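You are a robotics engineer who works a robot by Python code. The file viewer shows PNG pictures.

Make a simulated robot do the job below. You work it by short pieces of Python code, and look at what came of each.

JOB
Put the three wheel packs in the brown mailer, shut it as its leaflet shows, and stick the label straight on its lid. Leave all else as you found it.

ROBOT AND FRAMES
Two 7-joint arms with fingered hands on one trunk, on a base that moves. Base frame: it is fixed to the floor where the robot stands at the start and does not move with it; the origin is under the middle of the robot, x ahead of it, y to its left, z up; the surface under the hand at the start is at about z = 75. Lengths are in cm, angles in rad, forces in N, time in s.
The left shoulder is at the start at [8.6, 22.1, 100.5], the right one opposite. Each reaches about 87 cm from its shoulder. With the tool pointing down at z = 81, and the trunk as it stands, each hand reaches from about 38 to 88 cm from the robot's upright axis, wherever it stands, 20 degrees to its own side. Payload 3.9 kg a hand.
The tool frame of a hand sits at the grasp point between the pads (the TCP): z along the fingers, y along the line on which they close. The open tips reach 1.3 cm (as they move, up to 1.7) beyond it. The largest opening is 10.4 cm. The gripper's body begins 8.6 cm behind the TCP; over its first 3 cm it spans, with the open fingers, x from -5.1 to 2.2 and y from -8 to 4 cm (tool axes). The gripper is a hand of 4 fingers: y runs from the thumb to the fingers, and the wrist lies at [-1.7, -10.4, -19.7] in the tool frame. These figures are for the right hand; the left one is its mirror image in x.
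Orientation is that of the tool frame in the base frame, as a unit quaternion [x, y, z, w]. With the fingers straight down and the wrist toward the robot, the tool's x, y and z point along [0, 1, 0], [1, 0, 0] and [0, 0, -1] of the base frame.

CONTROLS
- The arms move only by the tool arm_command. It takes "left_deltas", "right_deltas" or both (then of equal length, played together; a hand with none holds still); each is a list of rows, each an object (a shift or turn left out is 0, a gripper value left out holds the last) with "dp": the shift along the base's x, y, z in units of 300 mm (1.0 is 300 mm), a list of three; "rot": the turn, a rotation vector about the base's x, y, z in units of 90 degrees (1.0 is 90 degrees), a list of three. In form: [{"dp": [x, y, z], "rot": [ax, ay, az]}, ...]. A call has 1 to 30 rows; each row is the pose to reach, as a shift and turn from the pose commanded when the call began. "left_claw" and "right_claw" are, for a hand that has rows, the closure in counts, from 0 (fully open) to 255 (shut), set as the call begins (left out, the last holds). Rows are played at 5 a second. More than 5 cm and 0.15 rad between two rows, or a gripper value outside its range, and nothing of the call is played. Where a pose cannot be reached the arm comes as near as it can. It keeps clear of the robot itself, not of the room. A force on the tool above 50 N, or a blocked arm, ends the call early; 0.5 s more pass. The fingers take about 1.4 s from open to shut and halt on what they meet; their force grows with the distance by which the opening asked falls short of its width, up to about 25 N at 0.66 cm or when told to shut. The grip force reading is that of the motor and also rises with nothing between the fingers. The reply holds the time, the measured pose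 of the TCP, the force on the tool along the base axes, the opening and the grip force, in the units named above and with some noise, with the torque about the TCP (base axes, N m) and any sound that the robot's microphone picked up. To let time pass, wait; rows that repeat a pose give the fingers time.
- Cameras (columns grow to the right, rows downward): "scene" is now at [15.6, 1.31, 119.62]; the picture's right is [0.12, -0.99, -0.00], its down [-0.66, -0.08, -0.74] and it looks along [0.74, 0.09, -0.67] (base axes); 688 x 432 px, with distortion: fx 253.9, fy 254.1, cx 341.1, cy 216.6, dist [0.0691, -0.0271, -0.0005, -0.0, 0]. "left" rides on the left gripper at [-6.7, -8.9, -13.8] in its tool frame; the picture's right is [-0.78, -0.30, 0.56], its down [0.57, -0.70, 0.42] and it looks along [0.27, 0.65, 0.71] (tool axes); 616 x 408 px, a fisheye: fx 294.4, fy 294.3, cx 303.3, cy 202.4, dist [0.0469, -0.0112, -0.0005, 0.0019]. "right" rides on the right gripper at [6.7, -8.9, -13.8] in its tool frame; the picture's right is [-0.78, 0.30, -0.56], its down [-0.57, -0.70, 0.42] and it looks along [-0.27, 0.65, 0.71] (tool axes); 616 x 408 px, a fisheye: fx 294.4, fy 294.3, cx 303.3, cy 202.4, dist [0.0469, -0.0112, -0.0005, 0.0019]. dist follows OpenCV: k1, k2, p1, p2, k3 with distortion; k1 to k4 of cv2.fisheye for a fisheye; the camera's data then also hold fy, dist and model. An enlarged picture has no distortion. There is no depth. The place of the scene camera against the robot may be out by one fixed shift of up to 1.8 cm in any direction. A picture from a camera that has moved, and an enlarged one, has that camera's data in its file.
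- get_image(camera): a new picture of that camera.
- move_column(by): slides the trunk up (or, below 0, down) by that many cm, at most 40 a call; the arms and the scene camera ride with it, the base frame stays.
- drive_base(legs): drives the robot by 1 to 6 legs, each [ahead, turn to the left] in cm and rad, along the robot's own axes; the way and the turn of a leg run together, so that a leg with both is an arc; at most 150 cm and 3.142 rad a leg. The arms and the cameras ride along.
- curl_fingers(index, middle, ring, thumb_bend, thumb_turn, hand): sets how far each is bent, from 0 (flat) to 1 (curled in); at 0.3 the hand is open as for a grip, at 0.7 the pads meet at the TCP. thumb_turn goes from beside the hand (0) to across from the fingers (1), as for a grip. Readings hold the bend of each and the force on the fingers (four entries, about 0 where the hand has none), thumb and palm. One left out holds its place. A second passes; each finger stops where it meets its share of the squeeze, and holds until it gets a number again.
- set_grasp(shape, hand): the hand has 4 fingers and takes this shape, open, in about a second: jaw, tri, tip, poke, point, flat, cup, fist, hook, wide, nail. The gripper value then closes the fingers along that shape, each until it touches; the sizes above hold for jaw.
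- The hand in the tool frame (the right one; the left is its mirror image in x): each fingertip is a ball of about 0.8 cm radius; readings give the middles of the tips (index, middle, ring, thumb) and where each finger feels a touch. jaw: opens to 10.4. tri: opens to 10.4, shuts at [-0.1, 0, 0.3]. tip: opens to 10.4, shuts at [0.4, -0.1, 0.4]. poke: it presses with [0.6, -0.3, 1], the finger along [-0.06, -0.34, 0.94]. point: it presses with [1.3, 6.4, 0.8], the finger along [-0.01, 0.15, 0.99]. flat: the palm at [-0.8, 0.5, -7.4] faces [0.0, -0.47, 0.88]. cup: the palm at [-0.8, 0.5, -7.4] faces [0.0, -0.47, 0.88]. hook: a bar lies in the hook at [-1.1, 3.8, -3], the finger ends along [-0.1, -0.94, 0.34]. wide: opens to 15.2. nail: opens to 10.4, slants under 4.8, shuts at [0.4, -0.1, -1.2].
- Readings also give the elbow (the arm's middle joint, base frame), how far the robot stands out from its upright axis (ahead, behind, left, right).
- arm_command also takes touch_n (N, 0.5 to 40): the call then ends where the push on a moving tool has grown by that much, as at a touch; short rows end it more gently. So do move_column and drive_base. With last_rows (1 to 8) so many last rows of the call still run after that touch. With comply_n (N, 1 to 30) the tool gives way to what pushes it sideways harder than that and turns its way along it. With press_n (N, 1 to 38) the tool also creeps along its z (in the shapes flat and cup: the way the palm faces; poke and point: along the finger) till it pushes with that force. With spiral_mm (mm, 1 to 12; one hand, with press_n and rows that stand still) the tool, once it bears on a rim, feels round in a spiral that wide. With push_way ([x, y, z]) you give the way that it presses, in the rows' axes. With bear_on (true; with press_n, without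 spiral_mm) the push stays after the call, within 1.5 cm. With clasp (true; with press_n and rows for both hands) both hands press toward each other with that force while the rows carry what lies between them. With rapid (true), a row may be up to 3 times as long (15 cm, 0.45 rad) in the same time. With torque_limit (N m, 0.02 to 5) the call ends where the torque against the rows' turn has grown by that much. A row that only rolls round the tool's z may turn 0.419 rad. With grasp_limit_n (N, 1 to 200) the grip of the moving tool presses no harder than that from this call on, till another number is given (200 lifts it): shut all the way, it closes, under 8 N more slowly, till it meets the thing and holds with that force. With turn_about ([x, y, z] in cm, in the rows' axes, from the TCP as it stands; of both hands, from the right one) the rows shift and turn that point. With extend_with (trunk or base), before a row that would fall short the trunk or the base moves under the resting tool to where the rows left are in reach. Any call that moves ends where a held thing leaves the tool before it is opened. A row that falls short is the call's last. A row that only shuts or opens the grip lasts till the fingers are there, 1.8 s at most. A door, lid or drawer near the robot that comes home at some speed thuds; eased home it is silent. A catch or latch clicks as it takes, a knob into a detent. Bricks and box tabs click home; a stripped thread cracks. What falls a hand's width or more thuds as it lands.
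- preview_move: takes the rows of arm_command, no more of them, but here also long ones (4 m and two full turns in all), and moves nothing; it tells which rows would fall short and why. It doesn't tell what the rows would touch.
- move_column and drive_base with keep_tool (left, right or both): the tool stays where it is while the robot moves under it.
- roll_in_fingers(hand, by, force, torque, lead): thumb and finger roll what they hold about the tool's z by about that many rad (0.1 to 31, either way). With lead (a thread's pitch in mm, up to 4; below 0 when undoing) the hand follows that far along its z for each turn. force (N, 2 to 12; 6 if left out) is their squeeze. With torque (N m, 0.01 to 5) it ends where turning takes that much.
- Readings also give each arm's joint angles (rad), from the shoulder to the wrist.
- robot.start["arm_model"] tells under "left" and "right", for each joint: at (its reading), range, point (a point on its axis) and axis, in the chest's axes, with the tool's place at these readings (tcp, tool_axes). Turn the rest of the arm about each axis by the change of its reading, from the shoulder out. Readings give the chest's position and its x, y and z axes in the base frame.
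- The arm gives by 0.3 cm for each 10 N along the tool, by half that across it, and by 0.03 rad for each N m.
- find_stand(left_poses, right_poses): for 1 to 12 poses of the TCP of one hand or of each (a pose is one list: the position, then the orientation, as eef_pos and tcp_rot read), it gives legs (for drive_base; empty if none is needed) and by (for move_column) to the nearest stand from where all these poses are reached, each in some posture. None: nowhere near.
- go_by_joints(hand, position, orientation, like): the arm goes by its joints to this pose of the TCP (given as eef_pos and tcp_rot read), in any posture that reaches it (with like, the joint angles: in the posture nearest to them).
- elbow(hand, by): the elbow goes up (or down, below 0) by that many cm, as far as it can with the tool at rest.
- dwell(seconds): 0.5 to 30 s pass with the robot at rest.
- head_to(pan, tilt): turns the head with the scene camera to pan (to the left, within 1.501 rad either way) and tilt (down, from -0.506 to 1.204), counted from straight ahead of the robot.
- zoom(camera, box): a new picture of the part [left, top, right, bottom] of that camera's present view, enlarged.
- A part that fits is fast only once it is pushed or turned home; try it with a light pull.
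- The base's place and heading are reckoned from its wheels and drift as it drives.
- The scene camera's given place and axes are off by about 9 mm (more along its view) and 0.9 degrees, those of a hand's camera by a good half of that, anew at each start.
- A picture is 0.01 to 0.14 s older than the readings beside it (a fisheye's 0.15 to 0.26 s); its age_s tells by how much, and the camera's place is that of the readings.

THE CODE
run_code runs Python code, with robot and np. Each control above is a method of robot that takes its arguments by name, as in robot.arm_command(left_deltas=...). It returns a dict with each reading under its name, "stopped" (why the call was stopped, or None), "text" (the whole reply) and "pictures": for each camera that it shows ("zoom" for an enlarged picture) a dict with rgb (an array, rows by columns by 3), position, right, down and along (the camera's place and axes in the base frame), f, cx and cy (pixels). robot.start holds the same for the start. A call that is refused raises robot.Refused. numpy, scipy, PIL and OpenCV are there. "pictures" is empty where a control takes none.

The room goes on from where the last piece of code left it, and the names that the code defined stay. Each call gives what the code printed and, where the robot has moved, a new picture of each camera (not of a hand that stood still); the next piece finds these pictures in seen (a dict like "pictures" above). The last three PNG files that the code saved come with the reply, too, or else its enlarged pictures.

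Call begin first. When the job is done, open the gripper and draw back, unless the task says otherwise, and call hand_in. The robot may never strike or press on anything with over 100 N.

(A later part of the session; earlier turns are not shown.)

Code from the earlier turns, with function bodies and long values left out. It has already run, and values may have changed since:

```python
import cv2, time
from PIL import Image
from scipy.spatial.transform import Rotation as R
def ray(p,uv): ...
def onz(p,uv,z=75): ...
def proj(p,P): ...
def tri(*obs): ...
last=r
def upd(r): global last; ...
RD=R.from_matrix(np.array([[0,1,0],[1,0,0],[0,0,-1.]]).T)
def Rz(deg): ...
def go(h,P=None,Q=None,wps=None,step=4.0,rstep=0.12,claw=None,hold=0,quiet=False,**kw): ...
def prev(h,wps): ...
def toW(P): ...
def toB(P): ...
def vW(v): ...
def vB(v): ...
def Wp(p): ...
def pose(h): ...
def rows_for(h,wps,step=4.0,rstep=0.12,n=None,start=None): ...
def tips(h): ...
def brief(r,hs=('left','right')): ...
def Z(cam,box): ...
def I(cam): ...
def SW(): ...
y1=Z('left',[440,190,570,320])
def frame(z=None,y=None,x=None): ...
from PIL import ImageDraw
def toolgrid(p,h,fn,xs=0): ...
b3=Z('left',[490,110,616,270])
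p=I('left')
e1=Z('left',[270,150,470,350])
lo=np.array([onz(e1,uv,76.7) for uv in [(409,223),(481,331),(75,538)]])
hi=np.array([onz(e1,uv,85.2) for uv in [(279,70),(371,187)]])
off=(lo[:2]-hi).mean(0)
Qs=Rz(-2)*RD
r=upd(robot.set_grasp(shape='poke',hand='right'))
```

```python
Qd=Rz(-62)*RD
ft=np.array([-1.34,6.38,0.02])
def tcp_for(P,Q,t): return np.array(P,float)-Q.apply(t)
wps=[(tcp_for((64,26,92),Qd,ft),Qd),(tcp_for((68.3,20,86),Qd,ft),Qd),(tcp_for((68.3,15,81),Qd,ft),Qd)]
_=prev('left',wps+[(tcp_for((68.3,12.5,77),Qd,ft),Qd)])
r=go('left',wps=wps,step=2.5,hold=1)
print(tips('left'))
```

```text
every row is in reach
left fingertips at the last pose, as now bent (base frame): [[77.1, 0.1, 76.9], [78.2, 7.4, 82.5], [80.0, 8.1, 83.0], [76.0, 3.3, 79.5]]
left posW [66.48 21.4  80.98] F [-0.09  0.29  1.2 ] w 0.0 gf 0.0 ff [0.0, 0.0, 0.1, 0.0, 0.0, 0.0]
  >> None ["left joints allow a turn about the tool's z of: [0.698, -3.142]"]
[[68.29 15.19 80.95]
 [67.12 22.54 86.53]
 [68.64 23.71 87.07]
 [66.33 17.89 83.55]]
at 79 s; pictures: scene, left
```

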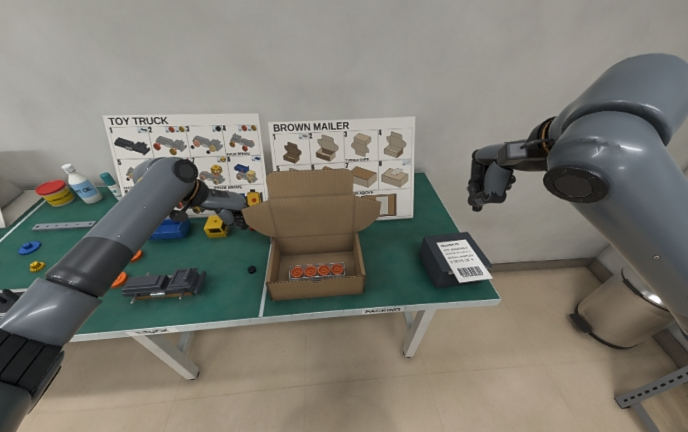

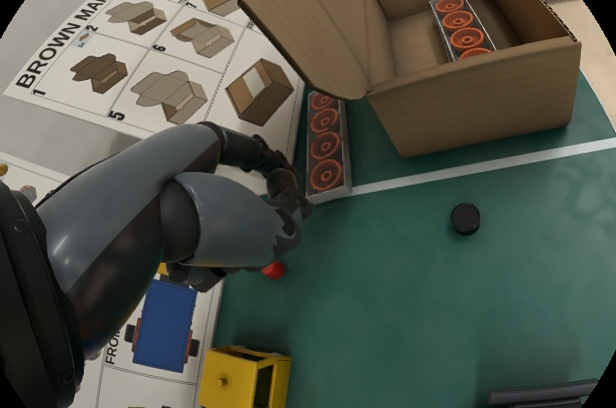

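```python
p=SW()['left']; print('end wheel',onz(p,(325,176),76.4),'corners',onz(p,(307,194),76.4),onz(p,(345,186),76.4))
r=go('left',tcp_for((68.2,12.5,78.6),Qd,ft),Qd,step=1.5,hold=1)
r=go('left',tcp_for((68.2,12.5,76.2),Qd,ft),Qd,step=0.4,touch_n=2)
print(tips('left'))
```

```text
end wheel [68.24 12.34 76.4 ] corners [69.94 13.76 76.4 ] [66.24 13.79 76.4 ]
left posW [66.34 18.66 78.46] F [ 0.91 -0.24 -0.9 ] w 0.0 gf 0.0 ff [0.0, 0.1, 0.1, 0.0, 0.0, 0.0]
  >> None ["left joints allow a turn about the tool's z of: [0.698, -2.967]"]
left posW [66.39 18.66 77.07] F [-0.6  -0.08 -0.1 ] w 9.6 gf 0.1 ff [0.9, 0.0, 0.1, 0.0, 0.0, 0.0]
  >> stopped in row 6 (left hand): the force on the tool changed by as much as was asked; the commanded pose now lies on the row's line, as far along as the tool got ["left joints allow a turn about the tool's z of: [0.698, -2.967]", "stopped in row 6 (left hand): the force on the tool changed by as much as was asked; the commanded pose now lies on the row's line, as far along as the tool got"]
[[68.14 12.42 77.07]
 [67.   19.81 82.62]
 [68.53 20.96 83.17]
 [66.18 15.15 79.65]]
at 82 s; pictures: scene, left
```

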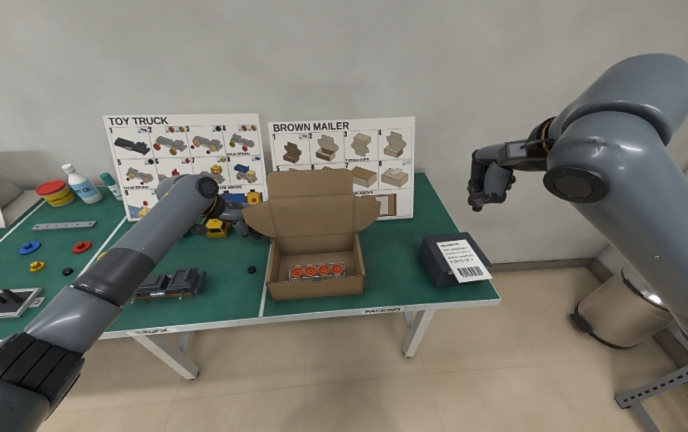

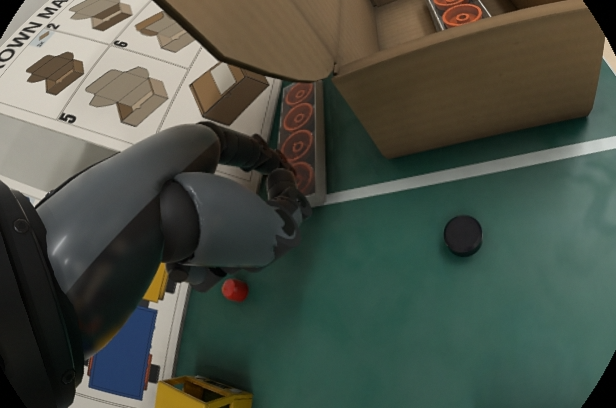

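```python
P0,_=pose('left')
r=go('left',P0+np.array([-0.8,4,0]),Qd,step=0.4,press_n=2.5)
print(tips('left'))
```

```text
left posW [65.62 22.55 76.96] F [-0.32 -1.35  3.6 ] w 9.6 gf 0.0 ff [3.8, 0.1, 0.1, 0.1, 0.0, 0.0]
  >> None ["left joints allow a turn about the tool's z of: [0.698, -3.142]"]
[[67.31 16.41 77.02]
 [66.23 23.72 82.51]
 [67.75 24.88 83.06]
 [65.42 19.06 79.56]]
at 84 s; pictures: scene, left
```

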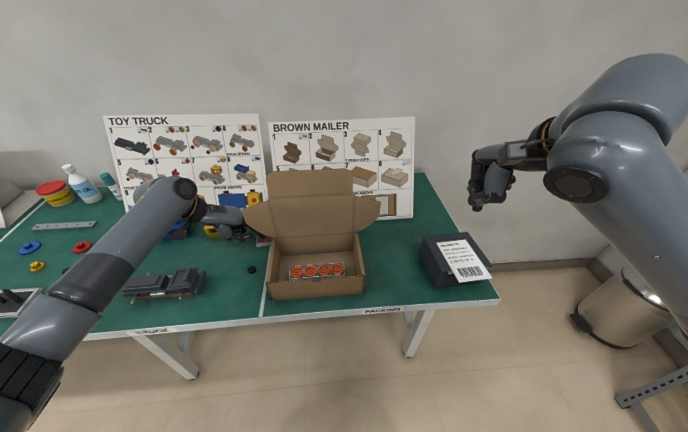

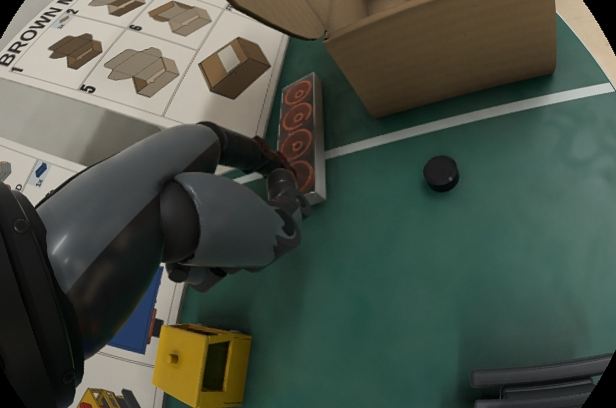

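```python
P0,_=pose('left')
r=go('left',wps=[(P0+np.array([-2.8,6.5,0]),Qd),(P0+np.array([-3.0,17.5,0]),Qd)],step=0.7,press_n=2.5)
print(tips('left'))
```

```text
left posW [62.62 39.94 77.05] F [ 0.1  -1.01  3.5 ] w 9.6 gf 0.0 ff [3.8, 0.0, 0.1, 0.1, 0.0, 0.1]
  >> None ["left joints allow a turn about the tool's z of: [0.349, -3.316]"]
[[64.36 33.81 77.1 ]
 [63.26 41.12 82.59]
 [64.77 42.29 83.13]
 [62.46 36.44 79.65]]
at 90 s; pictures: scene, left
```

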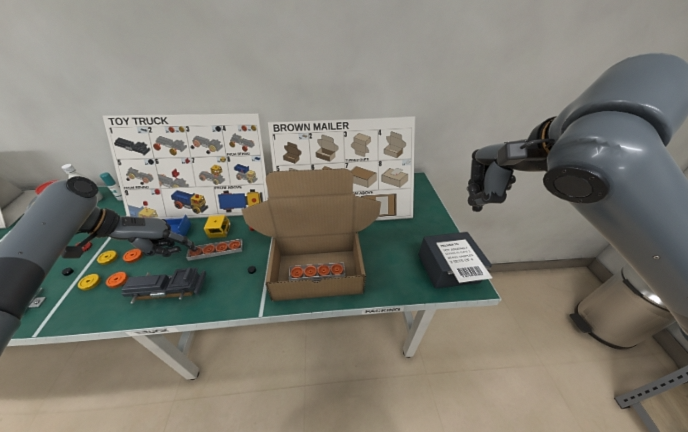

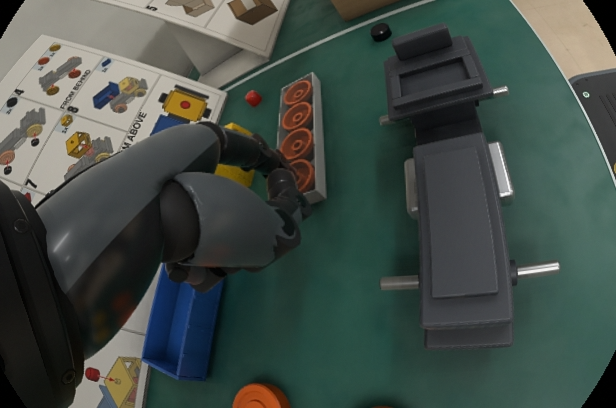

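```python
P0,_=pose('left'); f0=tips('left')[0]
r=go('left',wps=[(P0+np.array([-0.5,5.0,0]),Qd),(P0+np.array([-1.8,6.0,0]),Qd)],step=0.6,press_n=2.5)
print(tips('left'))
P0,_=pose('left')
r=go('left',wps=[(P0+np.array([0,0,3]),Qd,3),(P0+np.array([0,0,12]),Qd),((62.8,35,92),RD)],step=3)
r=upd(robot.set_grasp(shape='jaw',hand='left'))
r=go('left',(62.8,35,87),RD,claw=122,step=2,hold=2)
d2=Z('left',[290,170,490,370])
```

```text
left posW [60.88 46.13 76.98] F [ 0.38 -1.24  4.8 ] w 0.0 gf 0.0 ff [5.2, 0.1, 0.0, 0.0, 0.0, 0.0]
  >> None ["left joints allow a turn about the tool's z of: [0.175, -3.491]"]
[[62.65 39.89 76.95]
 [61.52 47.26 82.53]
 [63.04 48.42 83.08]
 [60.7  42.61 79.55]]
left posW [62.67 35.03 91.73] F [-0.27 -0.5  -0.5 ] w 9.6 gf 0.1 ff [0.0, 0.1, 0.1, 0.1, 0.0, 0.0]
  >> None ["left joints allow a turn about the tool's z of: [2.094, -1.222]"]
left posW [62.75 34.97 87.01] F [-0.04 -0.22 -0.3 ] w 5.47 gf 0.0 ff [0.0, 0.0, 0.0, 0.0, 0.0, 0.1]
  >> None ["left joints allow a turn about the tool's z of: [1.92, -1.396]"]
at 100 s; pictures: scene, left, 096_zoom.png
```

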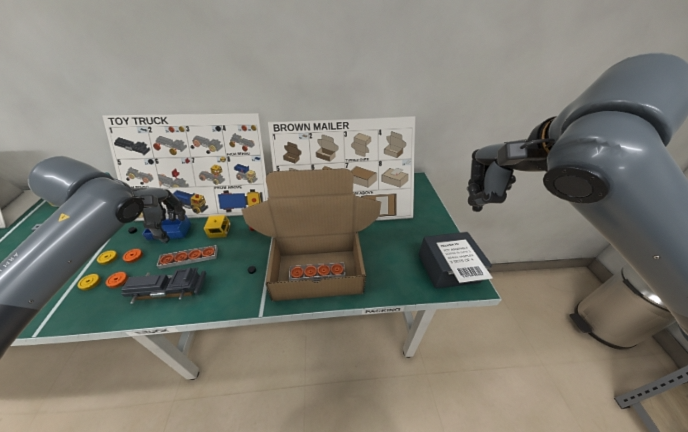

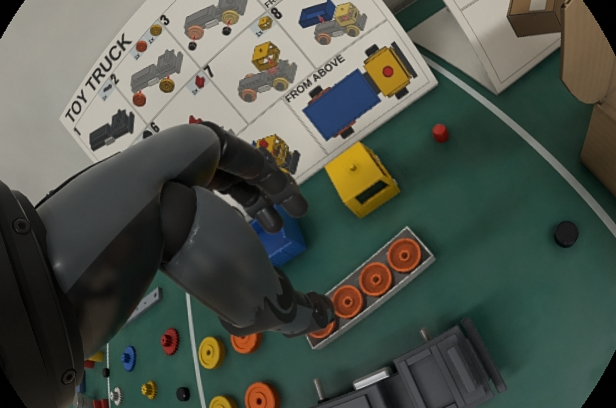

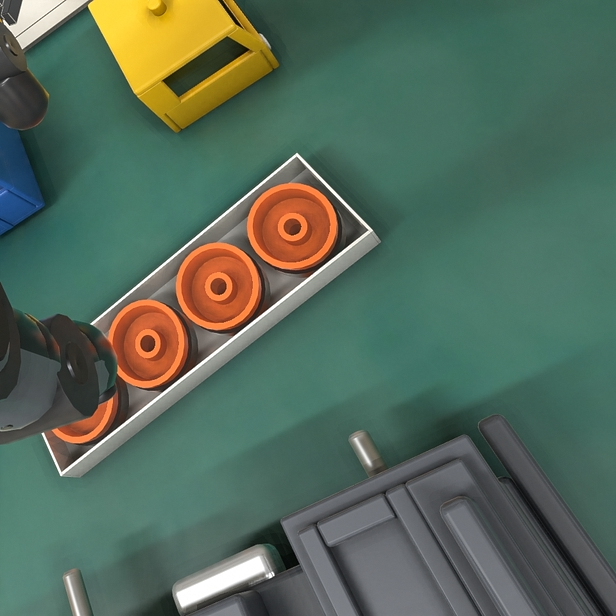

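```python
c=np.array([onz(d2,uv,76.4) for uv in [(297,153),(371,231),(60,475)]]); print(c)
cen=(c[0]+c[2])/2; ax=c[2]-c[1]; yaw=np.degrees(np.arctan2(-ax[0],ax[1])); print(cen,yaw)
Q3=Rz(yaw)*RD
T=np.array([cen[0]+0.15,cen[1]-0.2])
r=go('left',(*T,79),Q3,step=1.5,hold=1)
r=go('left',(*T,76.35),Q3,step=0.6,touch_n=2.5)
print(tips('left'))
```

```text
[[66.04 28.97 76.4 ]
 [62.37 28.49 76.4 ]
 [60.47 42.06 76.4 ]]
[63.26 35.51 76.4 ] 7.969231387036302
left posW [63.44 35.3  78.92] F [-0.73 -0.01 -0.5 ] w 5.44 gf 0.0 ff [0.0, 0.0, 0.1, 0.0, 0.0, 0.0]
  >> None ["left joints allow a turn about the tool's z of: [1.92, -2.269]"]
left posW [63.39 35.27 76.32] F [-0.53  0.36  0.3 ] w 5.44 gf 0.1 ff [0.1, 0.0, 0.0, 0.1, 0.1, 0.1]
  >> None ["left joints allow a turn about the tool's z of: [1.745, -2.269]"]
[[67.03 34.74 75.94]
 [66.72 36.84 75.93]
 [66.38 39.04 76.35]
 [59.82 34.75 75.94]]
at 103 s; pictures: scene, left
```

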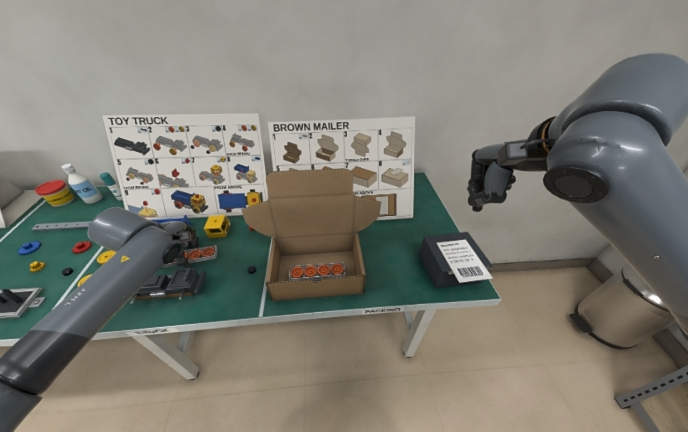

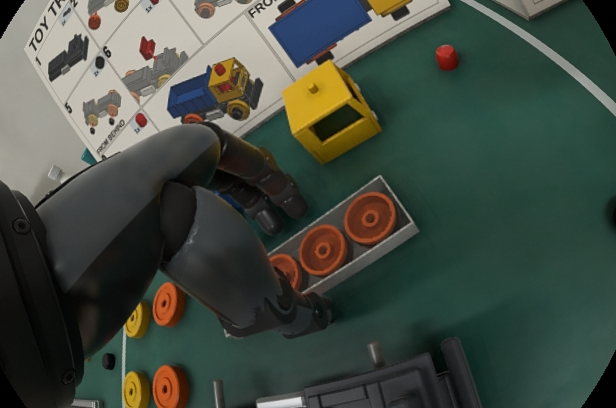

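```python
r=go('left',(T[0]-0.15,T[1],76.35),Q3,claw=255,hold=7,grasp_limit_n=10)
r=go('left',wps=[((T[0]-0.1,T[1],80),Q3,4),((T[0],T[1],92),Q3)],step=2.5,hold=1)
assert last['left_gripper_width']>2.7
r=go('left',wps=[((52,33,92),RD),((52,6,92),RD),((53.9,0.9,85),Qs)],step=3,hold=2)
e2=Z('left',[270,150,470,350])
```

```text
left posW [63.24 35.22 76.46] F [-0.65 -0.62 -0.6 ] w 3.28 gf 9.7 ff [5.7, 2.4, 2.1, 0.0, 10.3, 0.0]
  >> None ["left joints allow a turn about the tool's z of: [1.745, -2.269]"]
left posW [63.32 35.44 91.94] F [-0.61 -1.44 -0.4 ] w 3.28 gf 10.0 ff [5.8, 2.3, 2.1, 0.0, 10.0, 0.0]
  >> None ["left joints allow a turn about the tool's z of: [2.094, -2.618]"]
left posW [53.94  0.75 85.03] F [0.48 0.15 0.2 ] w 3.25 gf 9.5 ff [5.4, 2.4, 1.9, 0.1, 9.7, 0.0]
  >> None ["left joints allow a turn about the tool's z of: [4.189, -0.524]"]
at 112 s; pictures: scene, left, 104_zoom.png
```

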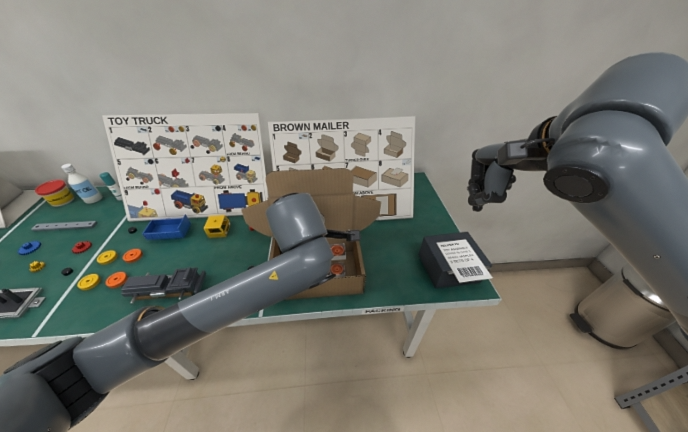

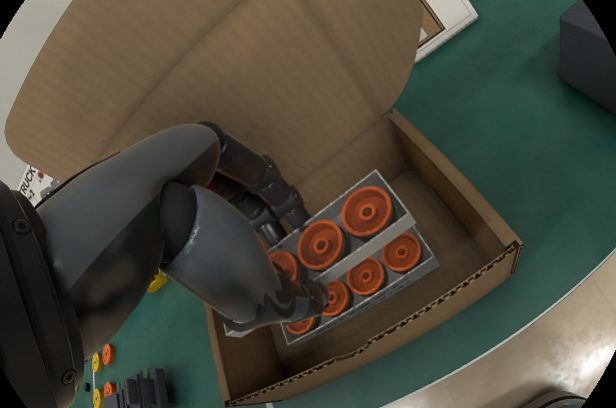

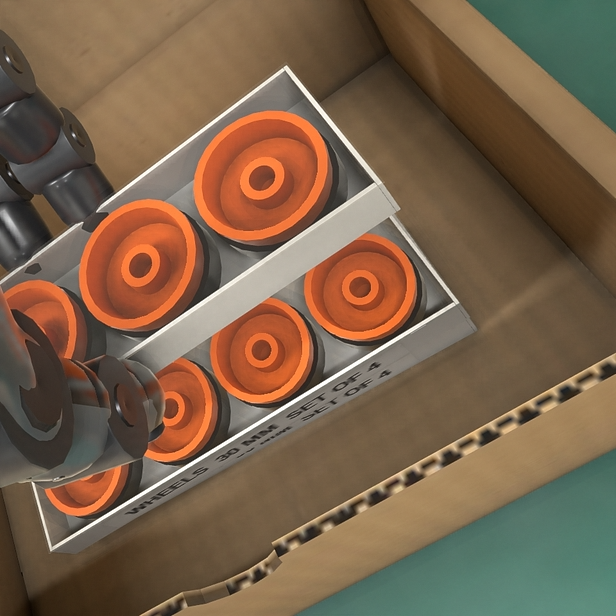

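```python
lo=np.array([onz(e2,uv,78.1) for uv in [(457,300),(52,550)]]); hi=np.array([onz(e2,uv,85.0) for uv in [(286,66),(379,182)]]); print(lo,hi)
r=go('left',(53.9,0.9,82),Qs,step=1.5,hold=1)
r=go('left',(53.9,0.9,78.8),Qs,step=0.5,touch_n=2.5)
P0,_=pose('left')
assert 79.1<P0[2]<80
r=go('left',P0+[0.1,0,0.05],Qs,claw=141,hold=3)
r=go('left',wps=[((53.9,0.87,86),Qs),((52,2,93),RD),((48,22,98),RD)],step=2.5)
```

```text
[[51.99 -5.87 78.1 ]
 [52.03  7.88 78.1 ]] [[55.89 -6.06 85.  ]
 [52.22 -6.06 85.  ]]
left posW [53.83  0.9  81.93] F [ 0.59 -0.55 -1.  ] w 3.04 gf 9.9 ff [5.0, 2.7, 2.1, 0.0, 9.8, 0.0]
  >> None ["left joints allow a turn about the tool's z of: [4.189, -0.698]"]
left posW [53.98  0.97 79.56] F [-0.12 -0.98  1.2 ] w 3.04 gf 9.7 ff [5.1, 2.8, 2.2, 0.0, 9.9, 0.0]
  >> stopped in row 7 (left hand): the force on the tool changed by as much as was asked; the commanded pose now lies on the row's line, as far along as the tool got ["left joints allow a turn about the tool's z of: [4.189, -0.873]", "stopped in row 7 (left hand): the force on the tool changed by as much as was asked; the commanded pose now lies on the row's line, as far along as the tool got"]
left posW [54.05  0.88 79.62] F [ 0.15 -0.16 -0.1 ] w 4.38 gf 0.1 ff [0.0, 0.0, 0.1, 0.0, 0.0, 0.0]
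  >> None ["left joints allow a turn about the tool's z of: [4.189, -0.873]"]
left posW [47.97 22.15 97.9 ] F [ 0.68 -0.52  0.6 ] w 4.4 gf 0.0 ff [0.0, 0.0, 0.0, 0.1, 0.1, 0.0]
  >> None ["left joints allow a turn about the tool's z of: [4.014, -1.745]"]
at 120 s; pictures: scene, left
```

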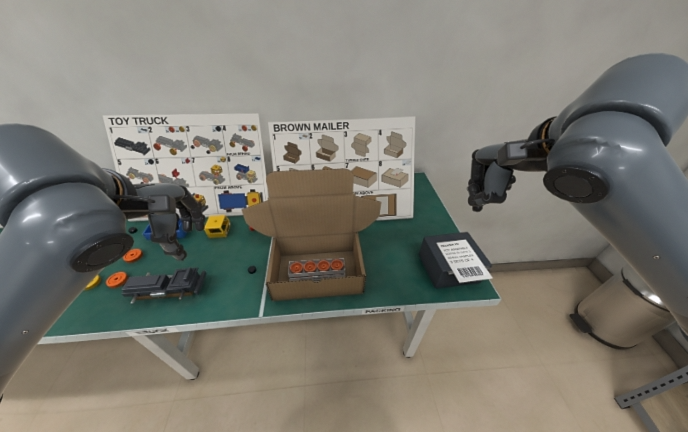

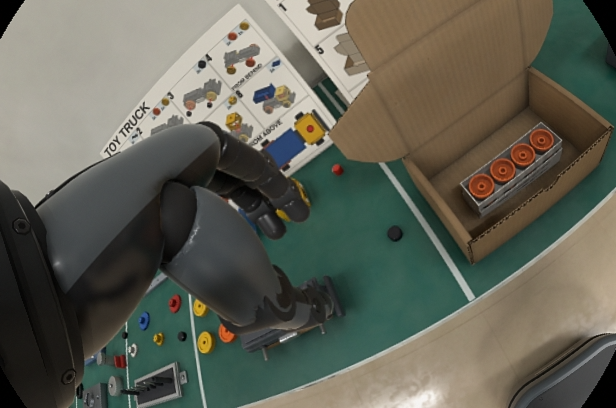

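```python
r=go('left',(46,16,106),RD)
r=go('right',(46,-14,106),RD)
fL=Z('left',[320,40,600,320])
fR=Z('right',[30,40,310,320])
fS=Z('scene',[230,155,400,310])
```

```text
left posW [ 45.92  15.98 106.07] F [ 0.   0.  -0.6] w 4.4 gf 0.1 ff [0.0, 0.0, 0.1, 0.1, 0.1, 0.0]
  >> None ["left joints allow a turn about the tool's z of: [4.189, -1.745]"]
right posW [ 45.92 -13.94 105.98] F [ 0.75 -0.4   0.5 ] w 0.0 gf 0.1 ff [0.1, 0.0, 0.0, 0.1, 0.1, 0.0]
  >> None ["right joints allow a turn about the tool's z of: [2.269, -4.189]"]
at 122 s; pictures: scene, right, left, 113_zoom.png, 114_zoom.png, 115_zoom.png
```

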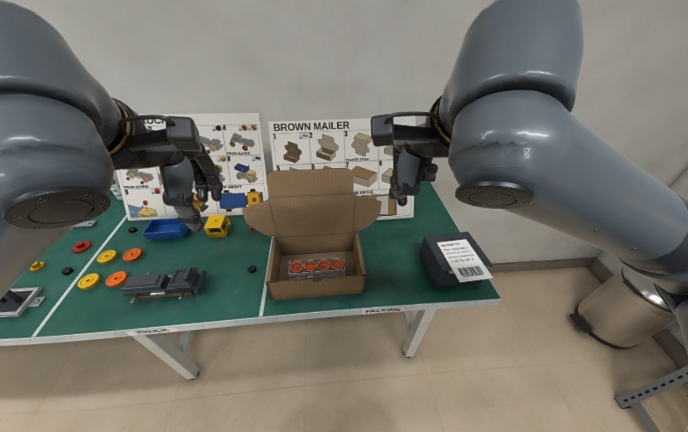

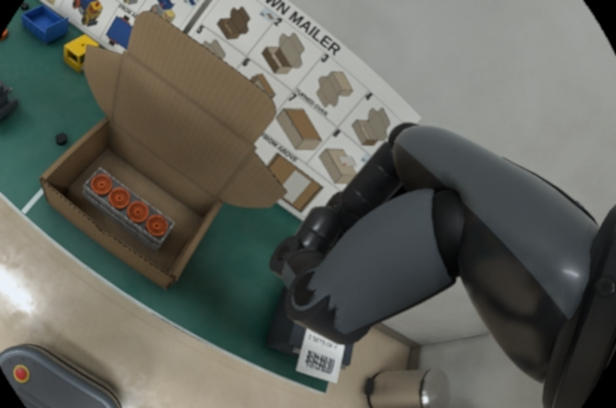

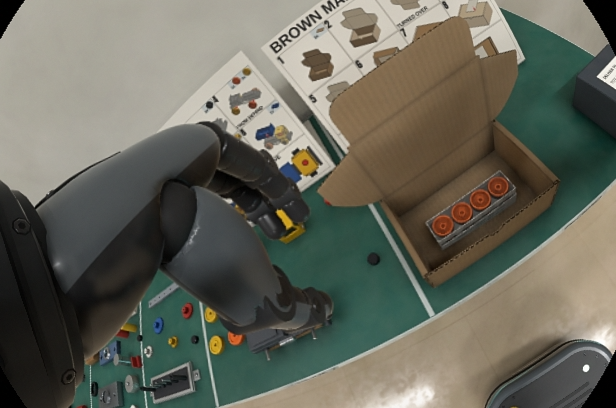

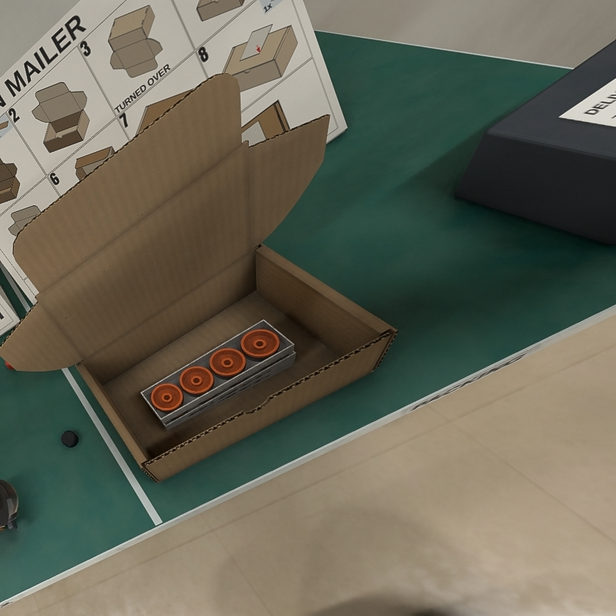

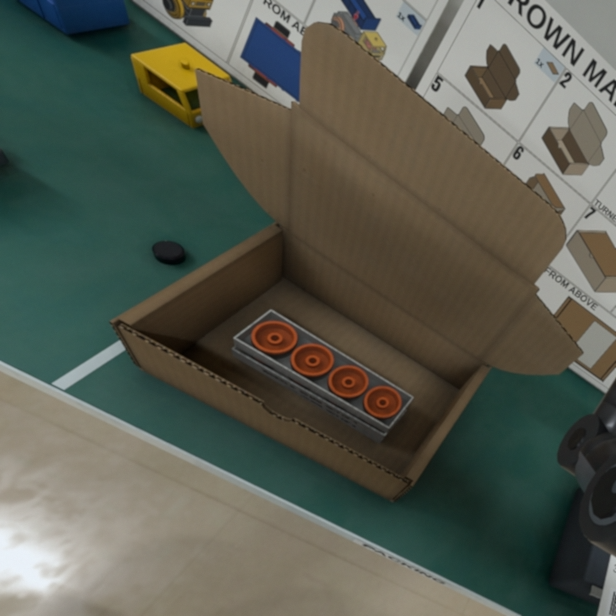

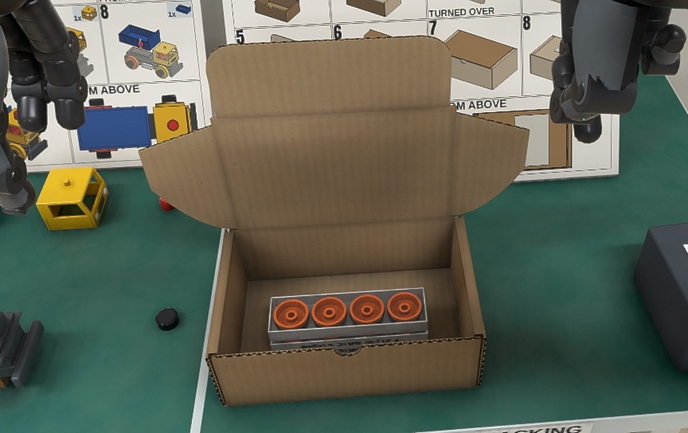

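```python
def projN(p,P):
    P=P-p['position']; cx=P@p['right']; cy=P@p['down']; cz=P@p['along']
    fx=p['f']; fy=p.get('fy',fx); m=p.get('model')
    if m=='fisheye':
        r=np.hypot(cx,cy); th=np.arctan2(r,cz); k=p['dist']
        td=th*(1+k[0]*th**2+k[1]*th**4+k[2]*th**6+k[3]*th**8); x,y=cx/np.maximum(r,1e-9)*td,cy/np.maximum(r,1e-9)*td
    else:
        x,y=cx/cz,cy/cz
        if m=='radial':
            k1,k2,p1,p2,k3=p['dist']; r2=x*x+y*y; s=1+k1*r2+k2*r2*r2+k3*r2**3
            x,y=x*s+2*p1*x*y+p2*(r2+2*x*x), y*s+p1*(r2+2*y*y)+2*p2*x*y
    return fx*x+p['cx'],fy*y+p['cy']
def ortho(p,axis,val,ur,vr,s=24,grid=2):
    # axis 'x': u=y (falling to right), v=z (falling down); axis 'z': u=y, v=x (falling down); axis 'y': u=x rising, v=z
    w=int(abs(ur[1]-ur[0])*s); h=int(abs(vr[1]-vr[0])*s)
    U,V=np.meshgrid(ur[0]+np.sign(ur[1]-ur[0])*np.arange(w)/s,vr[0]+np.sign(vr[1]-vr[0])*np.arange(h)/s)
    C=np.full_like(U,val)
    P=np.stack({'x':(C,U,V),'z':(V,U,C),'y':(U,C,V)}[axis],-1)
    mx,my=projN(p,P)
    im=Image.fromarray(cv2.remap(p['rgb'],mx.astype('f4'),my.astype('f4'),cv2.INTER_CUBIC)); d=ImageDraw.Draw(im,'RGBA')
    if grid:
        for u in range(int(min(ur)),int(max(ur))+1):
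            if u%grid==0:
                x=abs(u-ur[0])*s; d.line([(x,0),(x,h)],fill=(0,255,255,60)); d.text((x+1,0),str(u),fill=(255,255,0))
        for v in range(int(min(vr)),int(max(vr))+1):
            if v%grid==0:
                y=abs(v-vr[0])*s; d.line([(0,y),(w,y)],fill=(0,255,255,60)); d.text((0,y),str(v),fill=(255,255,0))
    return im
print('lid corner L',tri((fL,(37,297)),(fR,(298,103)),(fS,(214,118))))
print('lid corner R',tri((fL,(243,140)),(fR,(537,288)),(fS,(453,107))))
print('wing tip R',tri((fL,(329,115)),(fR,(582,352)),(fS,(528,130))))
print('wing tip L',tri((fR,(197,70)),(fS,(139,151))))
print('hinge R',tri((fL,(261,245)),(fR,(488,366)),(fS,(461,215))))
print('hinge L',tri((fL,(79,364)),(fR,(279,225)),(fS,(226,229))))
ortho(fR,'x',61.0,(20,-18),(104,80)).save('o1.png')
ortho(fL,'x',61.0,(20,-18),(104,80)).save('o2.png')
ortho(fS,'x',61.0,(20,-18),(104,80)).save('o3.png')
```

```text
lid corner L (array([59.7 , 10.21, 97.25]), [0.24, 0.15, 0.37])
lid corner R (array([60.77, -8.4 , 96.14]), [0.16, 0.3, 0.36])
wing tip R (array([ 60.76, -14.85,  93.08]), [0.1, 0.34, 0.35])
wing tip L (array([58.55, 15.73, 95.32]), [0.01, 0.01])
hinge R (array([60.47, -9.45, 83.59]), [0.12, 0.34, 0.45])
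hinge L (array([59.69, 11.31, 84.9 ]), [0.26, 0.22, 0.19])
at 122 s; pictures: o1.png, o2.png, o3.png
```

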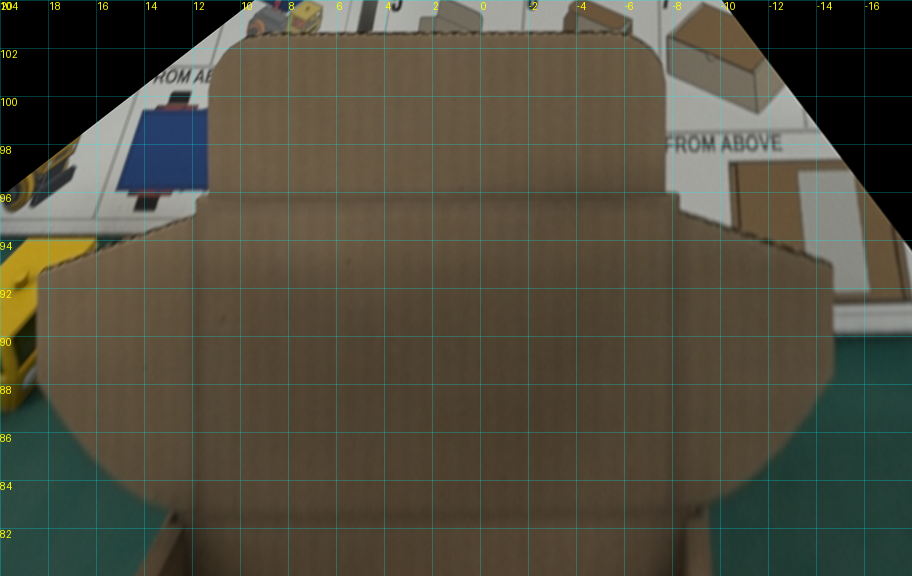

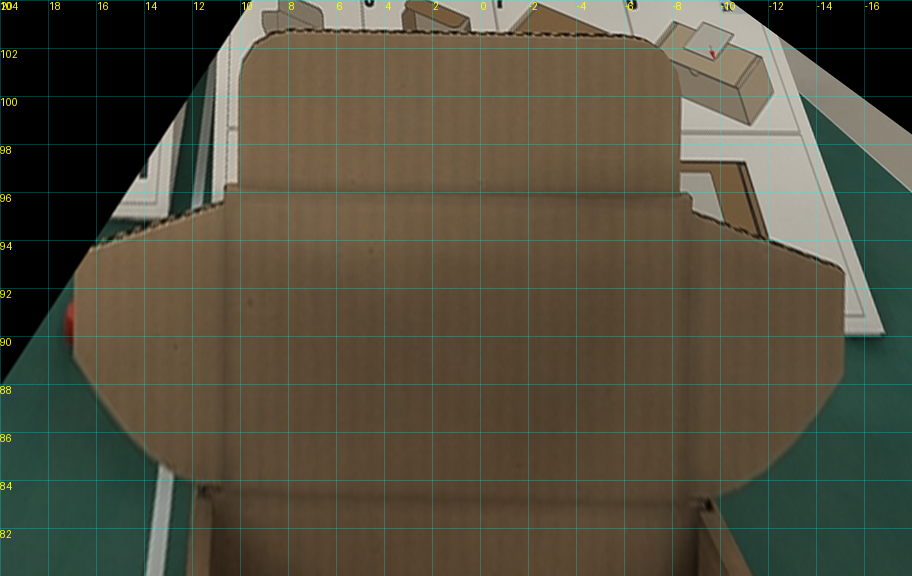

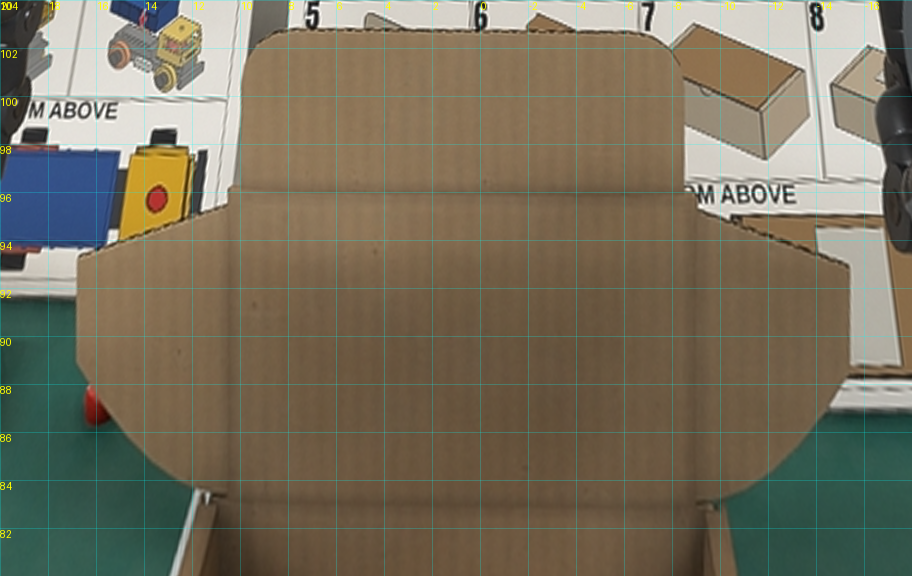

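```python
r=upd(robot.set_grasp(shape='tri',hand='left'))
r=upd(robot.set_grasp(shape='jaw',hand='right'))
QhL=frame(z=(0,-0.906,-0.42),y=(1,0,0))
wps=[((52,28,102),frame(z=(0,-0.5,-0.87),y=(1,0,0))),((61.2,26,95),QhL),((61.2,20.5,93),QhL)]
_=prev('left',wps+[((61.2,14.5,90.5),QhL)])
r=go('left',wps=wps,claw=110,step=3,hold=1)
print(tips('left'))
```

```text
every row is in reach
left fingertips at the last pose, as now bent (base frame): [[76.3, 1.6, 91.5], [76.8, 2.4, 89.4], [72.2, 10.1, 90.1], [65.3, 5.7, 90.5]]
left posW [61.39 20.52 92.91] F [-0.43  0.71  0.9 ] w 5.98 gf 0.1 ff [0.0, 0.0, 0.0, 0.1, 0.0, 0.0]
  >> None ["left joints allow a turn about the tool's z of: [1.745, -2.618]"]
[[65.19 19.6  93.68]
 [65.12 20.57 91.75]
 [60.7  26.64 92.39]
 [57.59 20.22 92.76]]
at 128 s; pictures: scene, right, left
```

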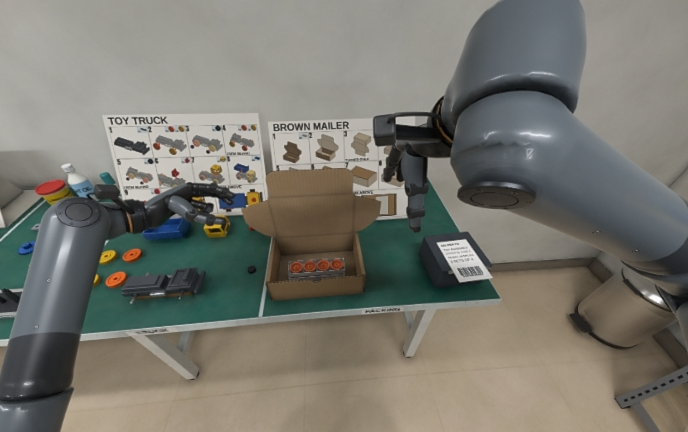

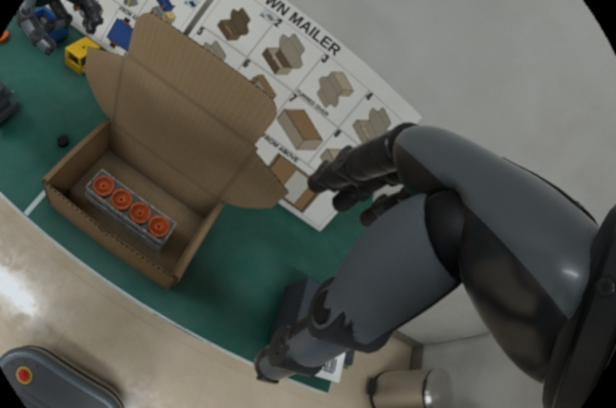

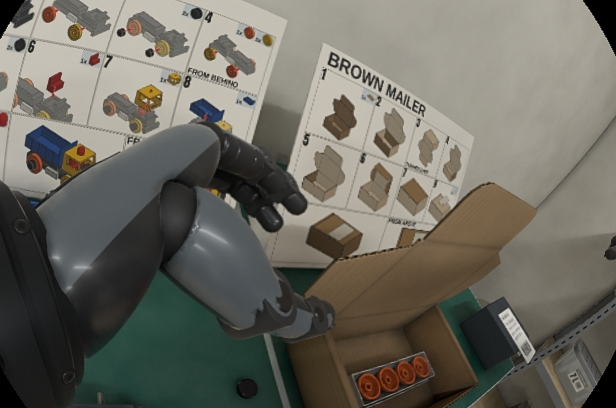

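```python
p=SW()['left']
def onplane(p,uv,axis,val):
    o,d=ray(p,uv); return o+d*(val-o[axis])/d[axis]
print(onplane(p,(305,262),1,17.05), tri((p,(305,262)),(b3,(11,153)),(y1,(340,455))))
r=go('left',(61.3,14.6,90.6),QhL,step=1.5,hold=1)
r=go('left',(61.3,14.6,90.6),QhL,claw=255,hold=9,grasp_limit_n=8)
print(tips('left'))
```

```text
[63.89 17.05 89.17] (array([62.06, 17.32, 91.26]), [1.34, 0.96, 0.62])
left posW [61.2  14.66 90.61] F [0.36 0.53 0.6 ] w 5.98 gf 0.1 ff [0.0, 0.0, 0.1, 0.1, 0.0, 0.0]
  >> None ["left joints allow a turn about the tool's z of: [1.92, -2.793]"]
left posW [61.3  14.61 90.68] F [0.71 0.74 0.6 ] w 0.0 gf 6.5 ff [0.9, 1.4, 0.0, 0.0, 2.1, 0.0]
  >> None ["left joints allow a turn about the tool's z of: [1.92, -2.793]"]
[[61.84 13.96 91.15]
 [61.87 14.68 89.48]
 [60.55 20.72 90.17]
 [60.22 14.25 90.56]]
at 134 s; pictures: scene, left
```

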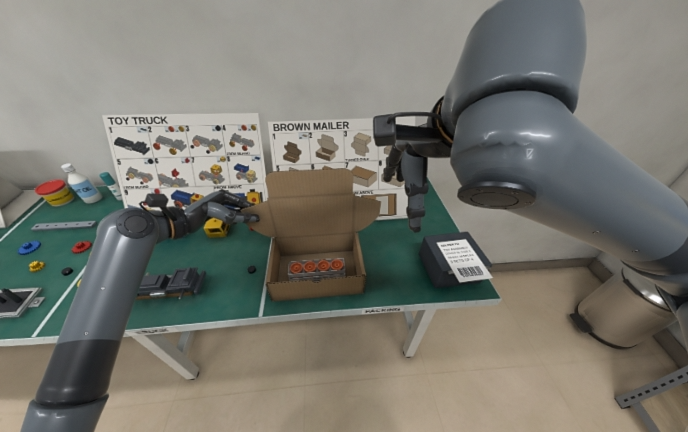

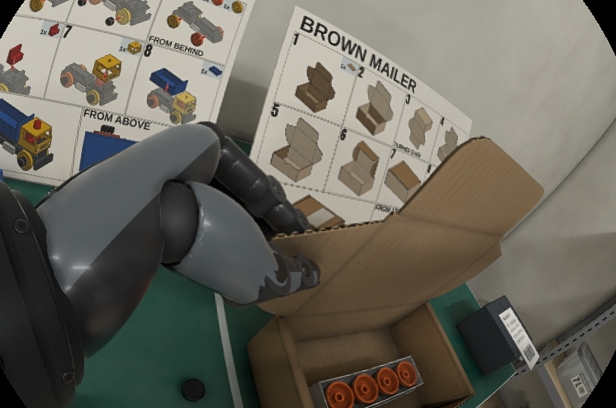

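```python
r=go('left',(61.3,14.6,90.6),QhL,claw=255,hold=3,grasp_limit_n=15)
r=upd(robot.curl_fingers(hand='right',index=0.3,middle=0.3,ring=0.3,thumb_bend=0.3,thumb_turn=0.0)); print(r['right_fingertips'])
def Ry(deg): return R.from_euler('y',deg,degrees=True)
mt=np.array(r['right_fingertips'][1])
Cx,Cz=61.05,95.8
def tuck_wp(psi,beta,rad=4.8,off=1.0,y=1.0):
    a=np.radians(psi); d=np.array([-np.sin(a),0,np.cos(a)]); n=np.array([np.cos(a),0,np.sin(a)])
    Q=Ry(-beta)*RD
    return (tcp_for(np.array([Cx,y,Cz])+rad*d+off*n,Q,mt),Q)
print((Ry(-30)*RD).as_matrix())
arc=[tuck_wp(ps,np.interp(ps,[0,60,150],[0,5,35])) for ps in range(0,151,10)]
pre=[(arc[0][0]+[1.5,0,6],RD),(arc[0][0]+[1.5,0,0],RD)]
_=prev('right',pre+arc)
r=go('right',wps=pre,step=2.5,hold=1)
print(tips('right'))
```

```text
left posW [61.25 14.58 90.63] F [ 0.27 -0.54  0.4 ] w 0.0 gf 14.3 ff [7.4, 6.1, 0.0, 0.1, 13.4, 0.0]
  >> None ["left joints allow a turn about the tool's z of: [1.92, -2.793]"]
[[1.17, 5.78, 0.29], [-1.03, 5.85, 0.4], [-3.53, 5.94, 0.18], [2.2, -6.17, -0.09]]
[[ 0.    0.87  0.5 ]
 [ 1.    0.    0.  ]
 [ 0.    0.5  -0.87]]
every row is in reach
right fingertips at the last pose, as now bent (base frame): [[64.2, -5.6, 92.2], [63.7, -7.8, 92.2], [62.9, -10.1, 92.5], [54.9, -1.6, 85.7]]
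right posW [ 57.59   2.19 101.15] F [ 0.79 -0.18 -0.2 ] w 11.74 gf 0.2 ff [0.1, 0.1, 0.0, 0.0, 0.0, 0.0]
  >> None ["right joints allow a turn about the tool's z of: [1.92, -2.793]"]
[[ 63.37   3.36 100.85]
 [ 63.44   1.16 100.73]
 [ 63.53  -1.34 100.94]
 [ 52.05   9.71 103.62]]
at 142 s; pictures: scene, right
```

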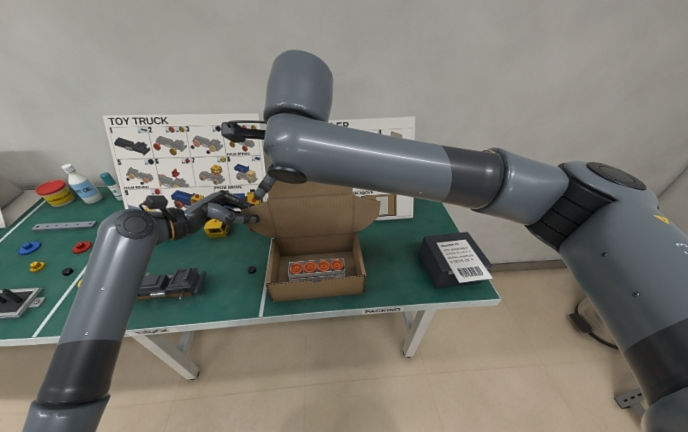

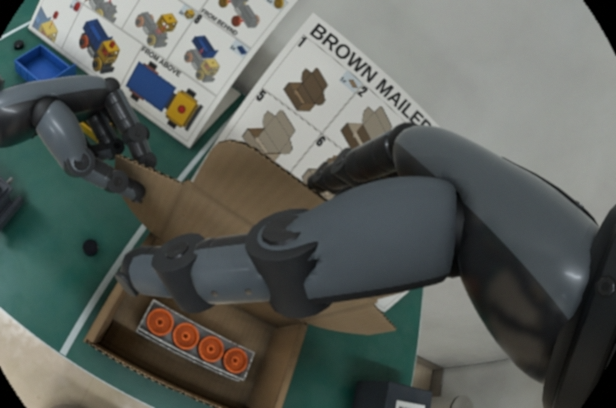

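```python
r=go('right',wps=[(*w,2) for w in arc[:7]],hold=3); brief(r,('left',))
Image.fromarray(I('left')['rgb']).save('l.png')
```

```text
right posW [51.65  1.95 98.81] F [1.9  0.27 1.9 ] w 13.98 gf 1.4 ff [2.6, 0.0, 0.0, 0.0, 0.0, 0.0]
  >> None ["right joints allow a turn about the tool's z of: [1.745, -4.363]"]
left posW [61.37 14.54 90.62] F [-2.57 -1.52 -0.7 ] w 0.0 gf 15.2 ff [4.3, 9.5, 0.1, 0.1, 15.7, 0.1]
  >> None ["right joints allow a turn about the tool's z of: [1.745, -4.363]"]
at 146 s; pictures: scene, right, l.png
```

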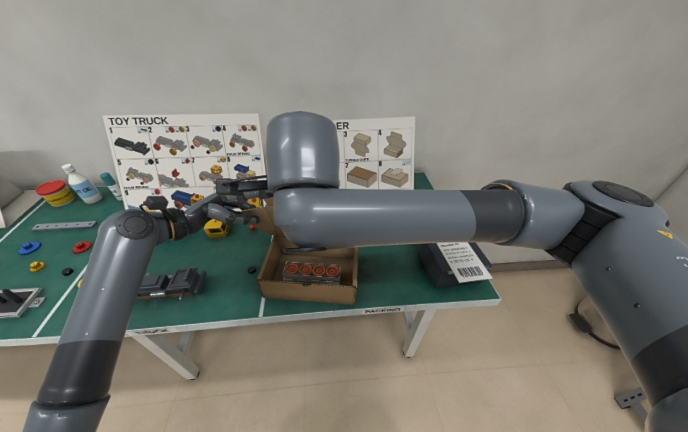

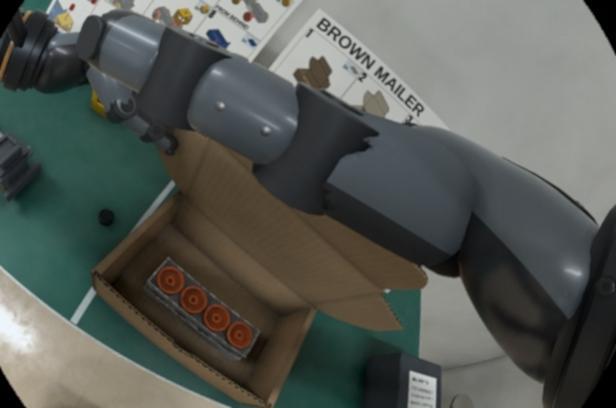

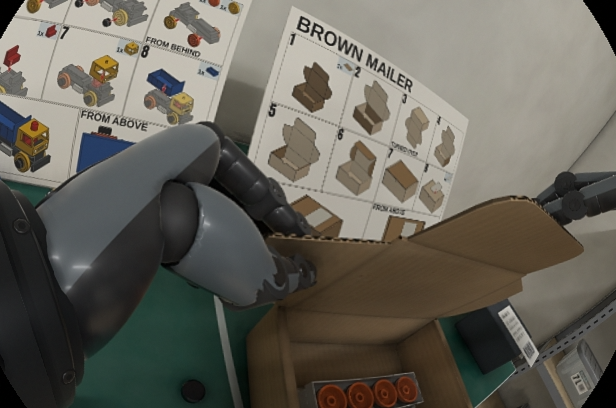

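```python
print(tips('right'),last['right_fingertips'],last['right_bend'])
gA=Z('left',[240,150,616,408])
r=go('right',wps=[(*w,1) for w in arc[5::-1]]+[pre[1],pre[0]],hold=1); brief(r,('left',))
gB=Z('left',[240,150,616,408])
```

```text
[[ 57.35   3.17  98.95]
 [ 57.51   0.9   98.91]
 [ 57.57  -1.6   99.13]
 [ 47.94  12.73 106.51]] [[1.23, 5.69, 0.35], [-1.03, 5.85, 0.4], [-3.53, 5.94, 0.18], [10.78, -3.07, -7.98]] [0.32, 0.3, 0.3, 0.36, 0.0]
right posW [ 57.56   2.12 107.06] F [-0.04 -0.54 -0.9 ] w 13.91 gf 0.0 ff [0.0, 0.0, 0.0, 0.1, 0.0, 0.1]
  >> None ["right joints allow a turn about the tool's z of: [1.745, -2.618]"]
left posW [61.33 14.62 90.59] F [0.16 0.15 1.8 ] w 0.0 gf 14.8 ff [6.9, 7.5, 0.0, 0.0, 14.5, 0.1]
  >> None ["right joints allow a turn about the tool's z of: [1.745, -2.618]"]
at 148 s; pictures: scene, right, 133_zoom.png, 135_zoom.png
```

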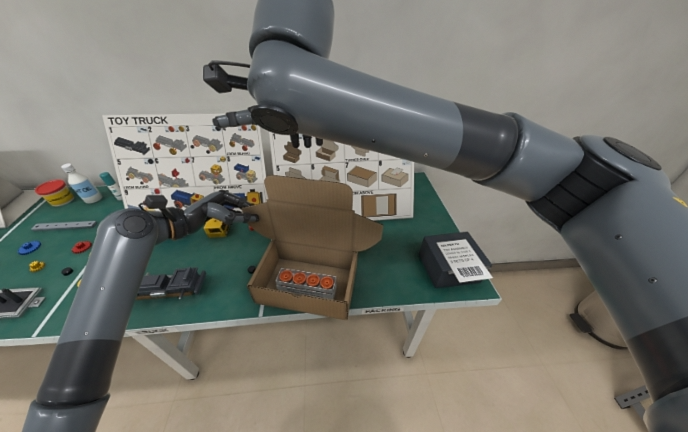

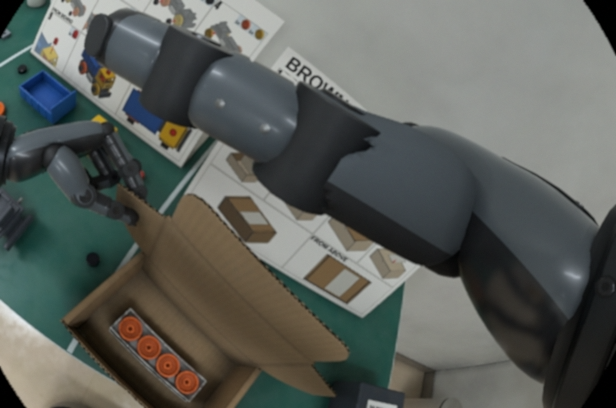

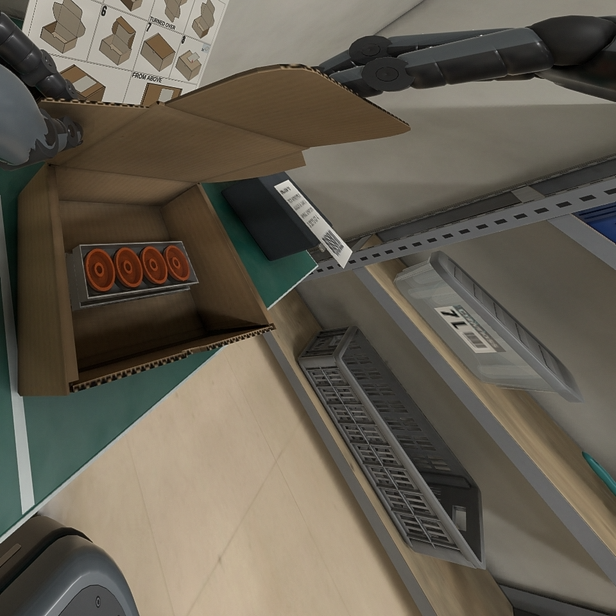

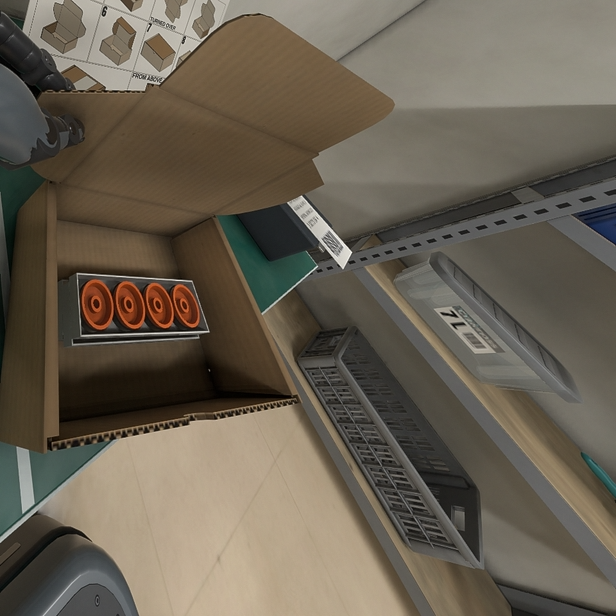

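```python
hS=Z('scene',[230,165,400,330])
hR=Z('right',[50,170,290,408])
S7=SW()
```

```text
at 148 s; pictures: 137_zoom.png, 138_zoom.png
```

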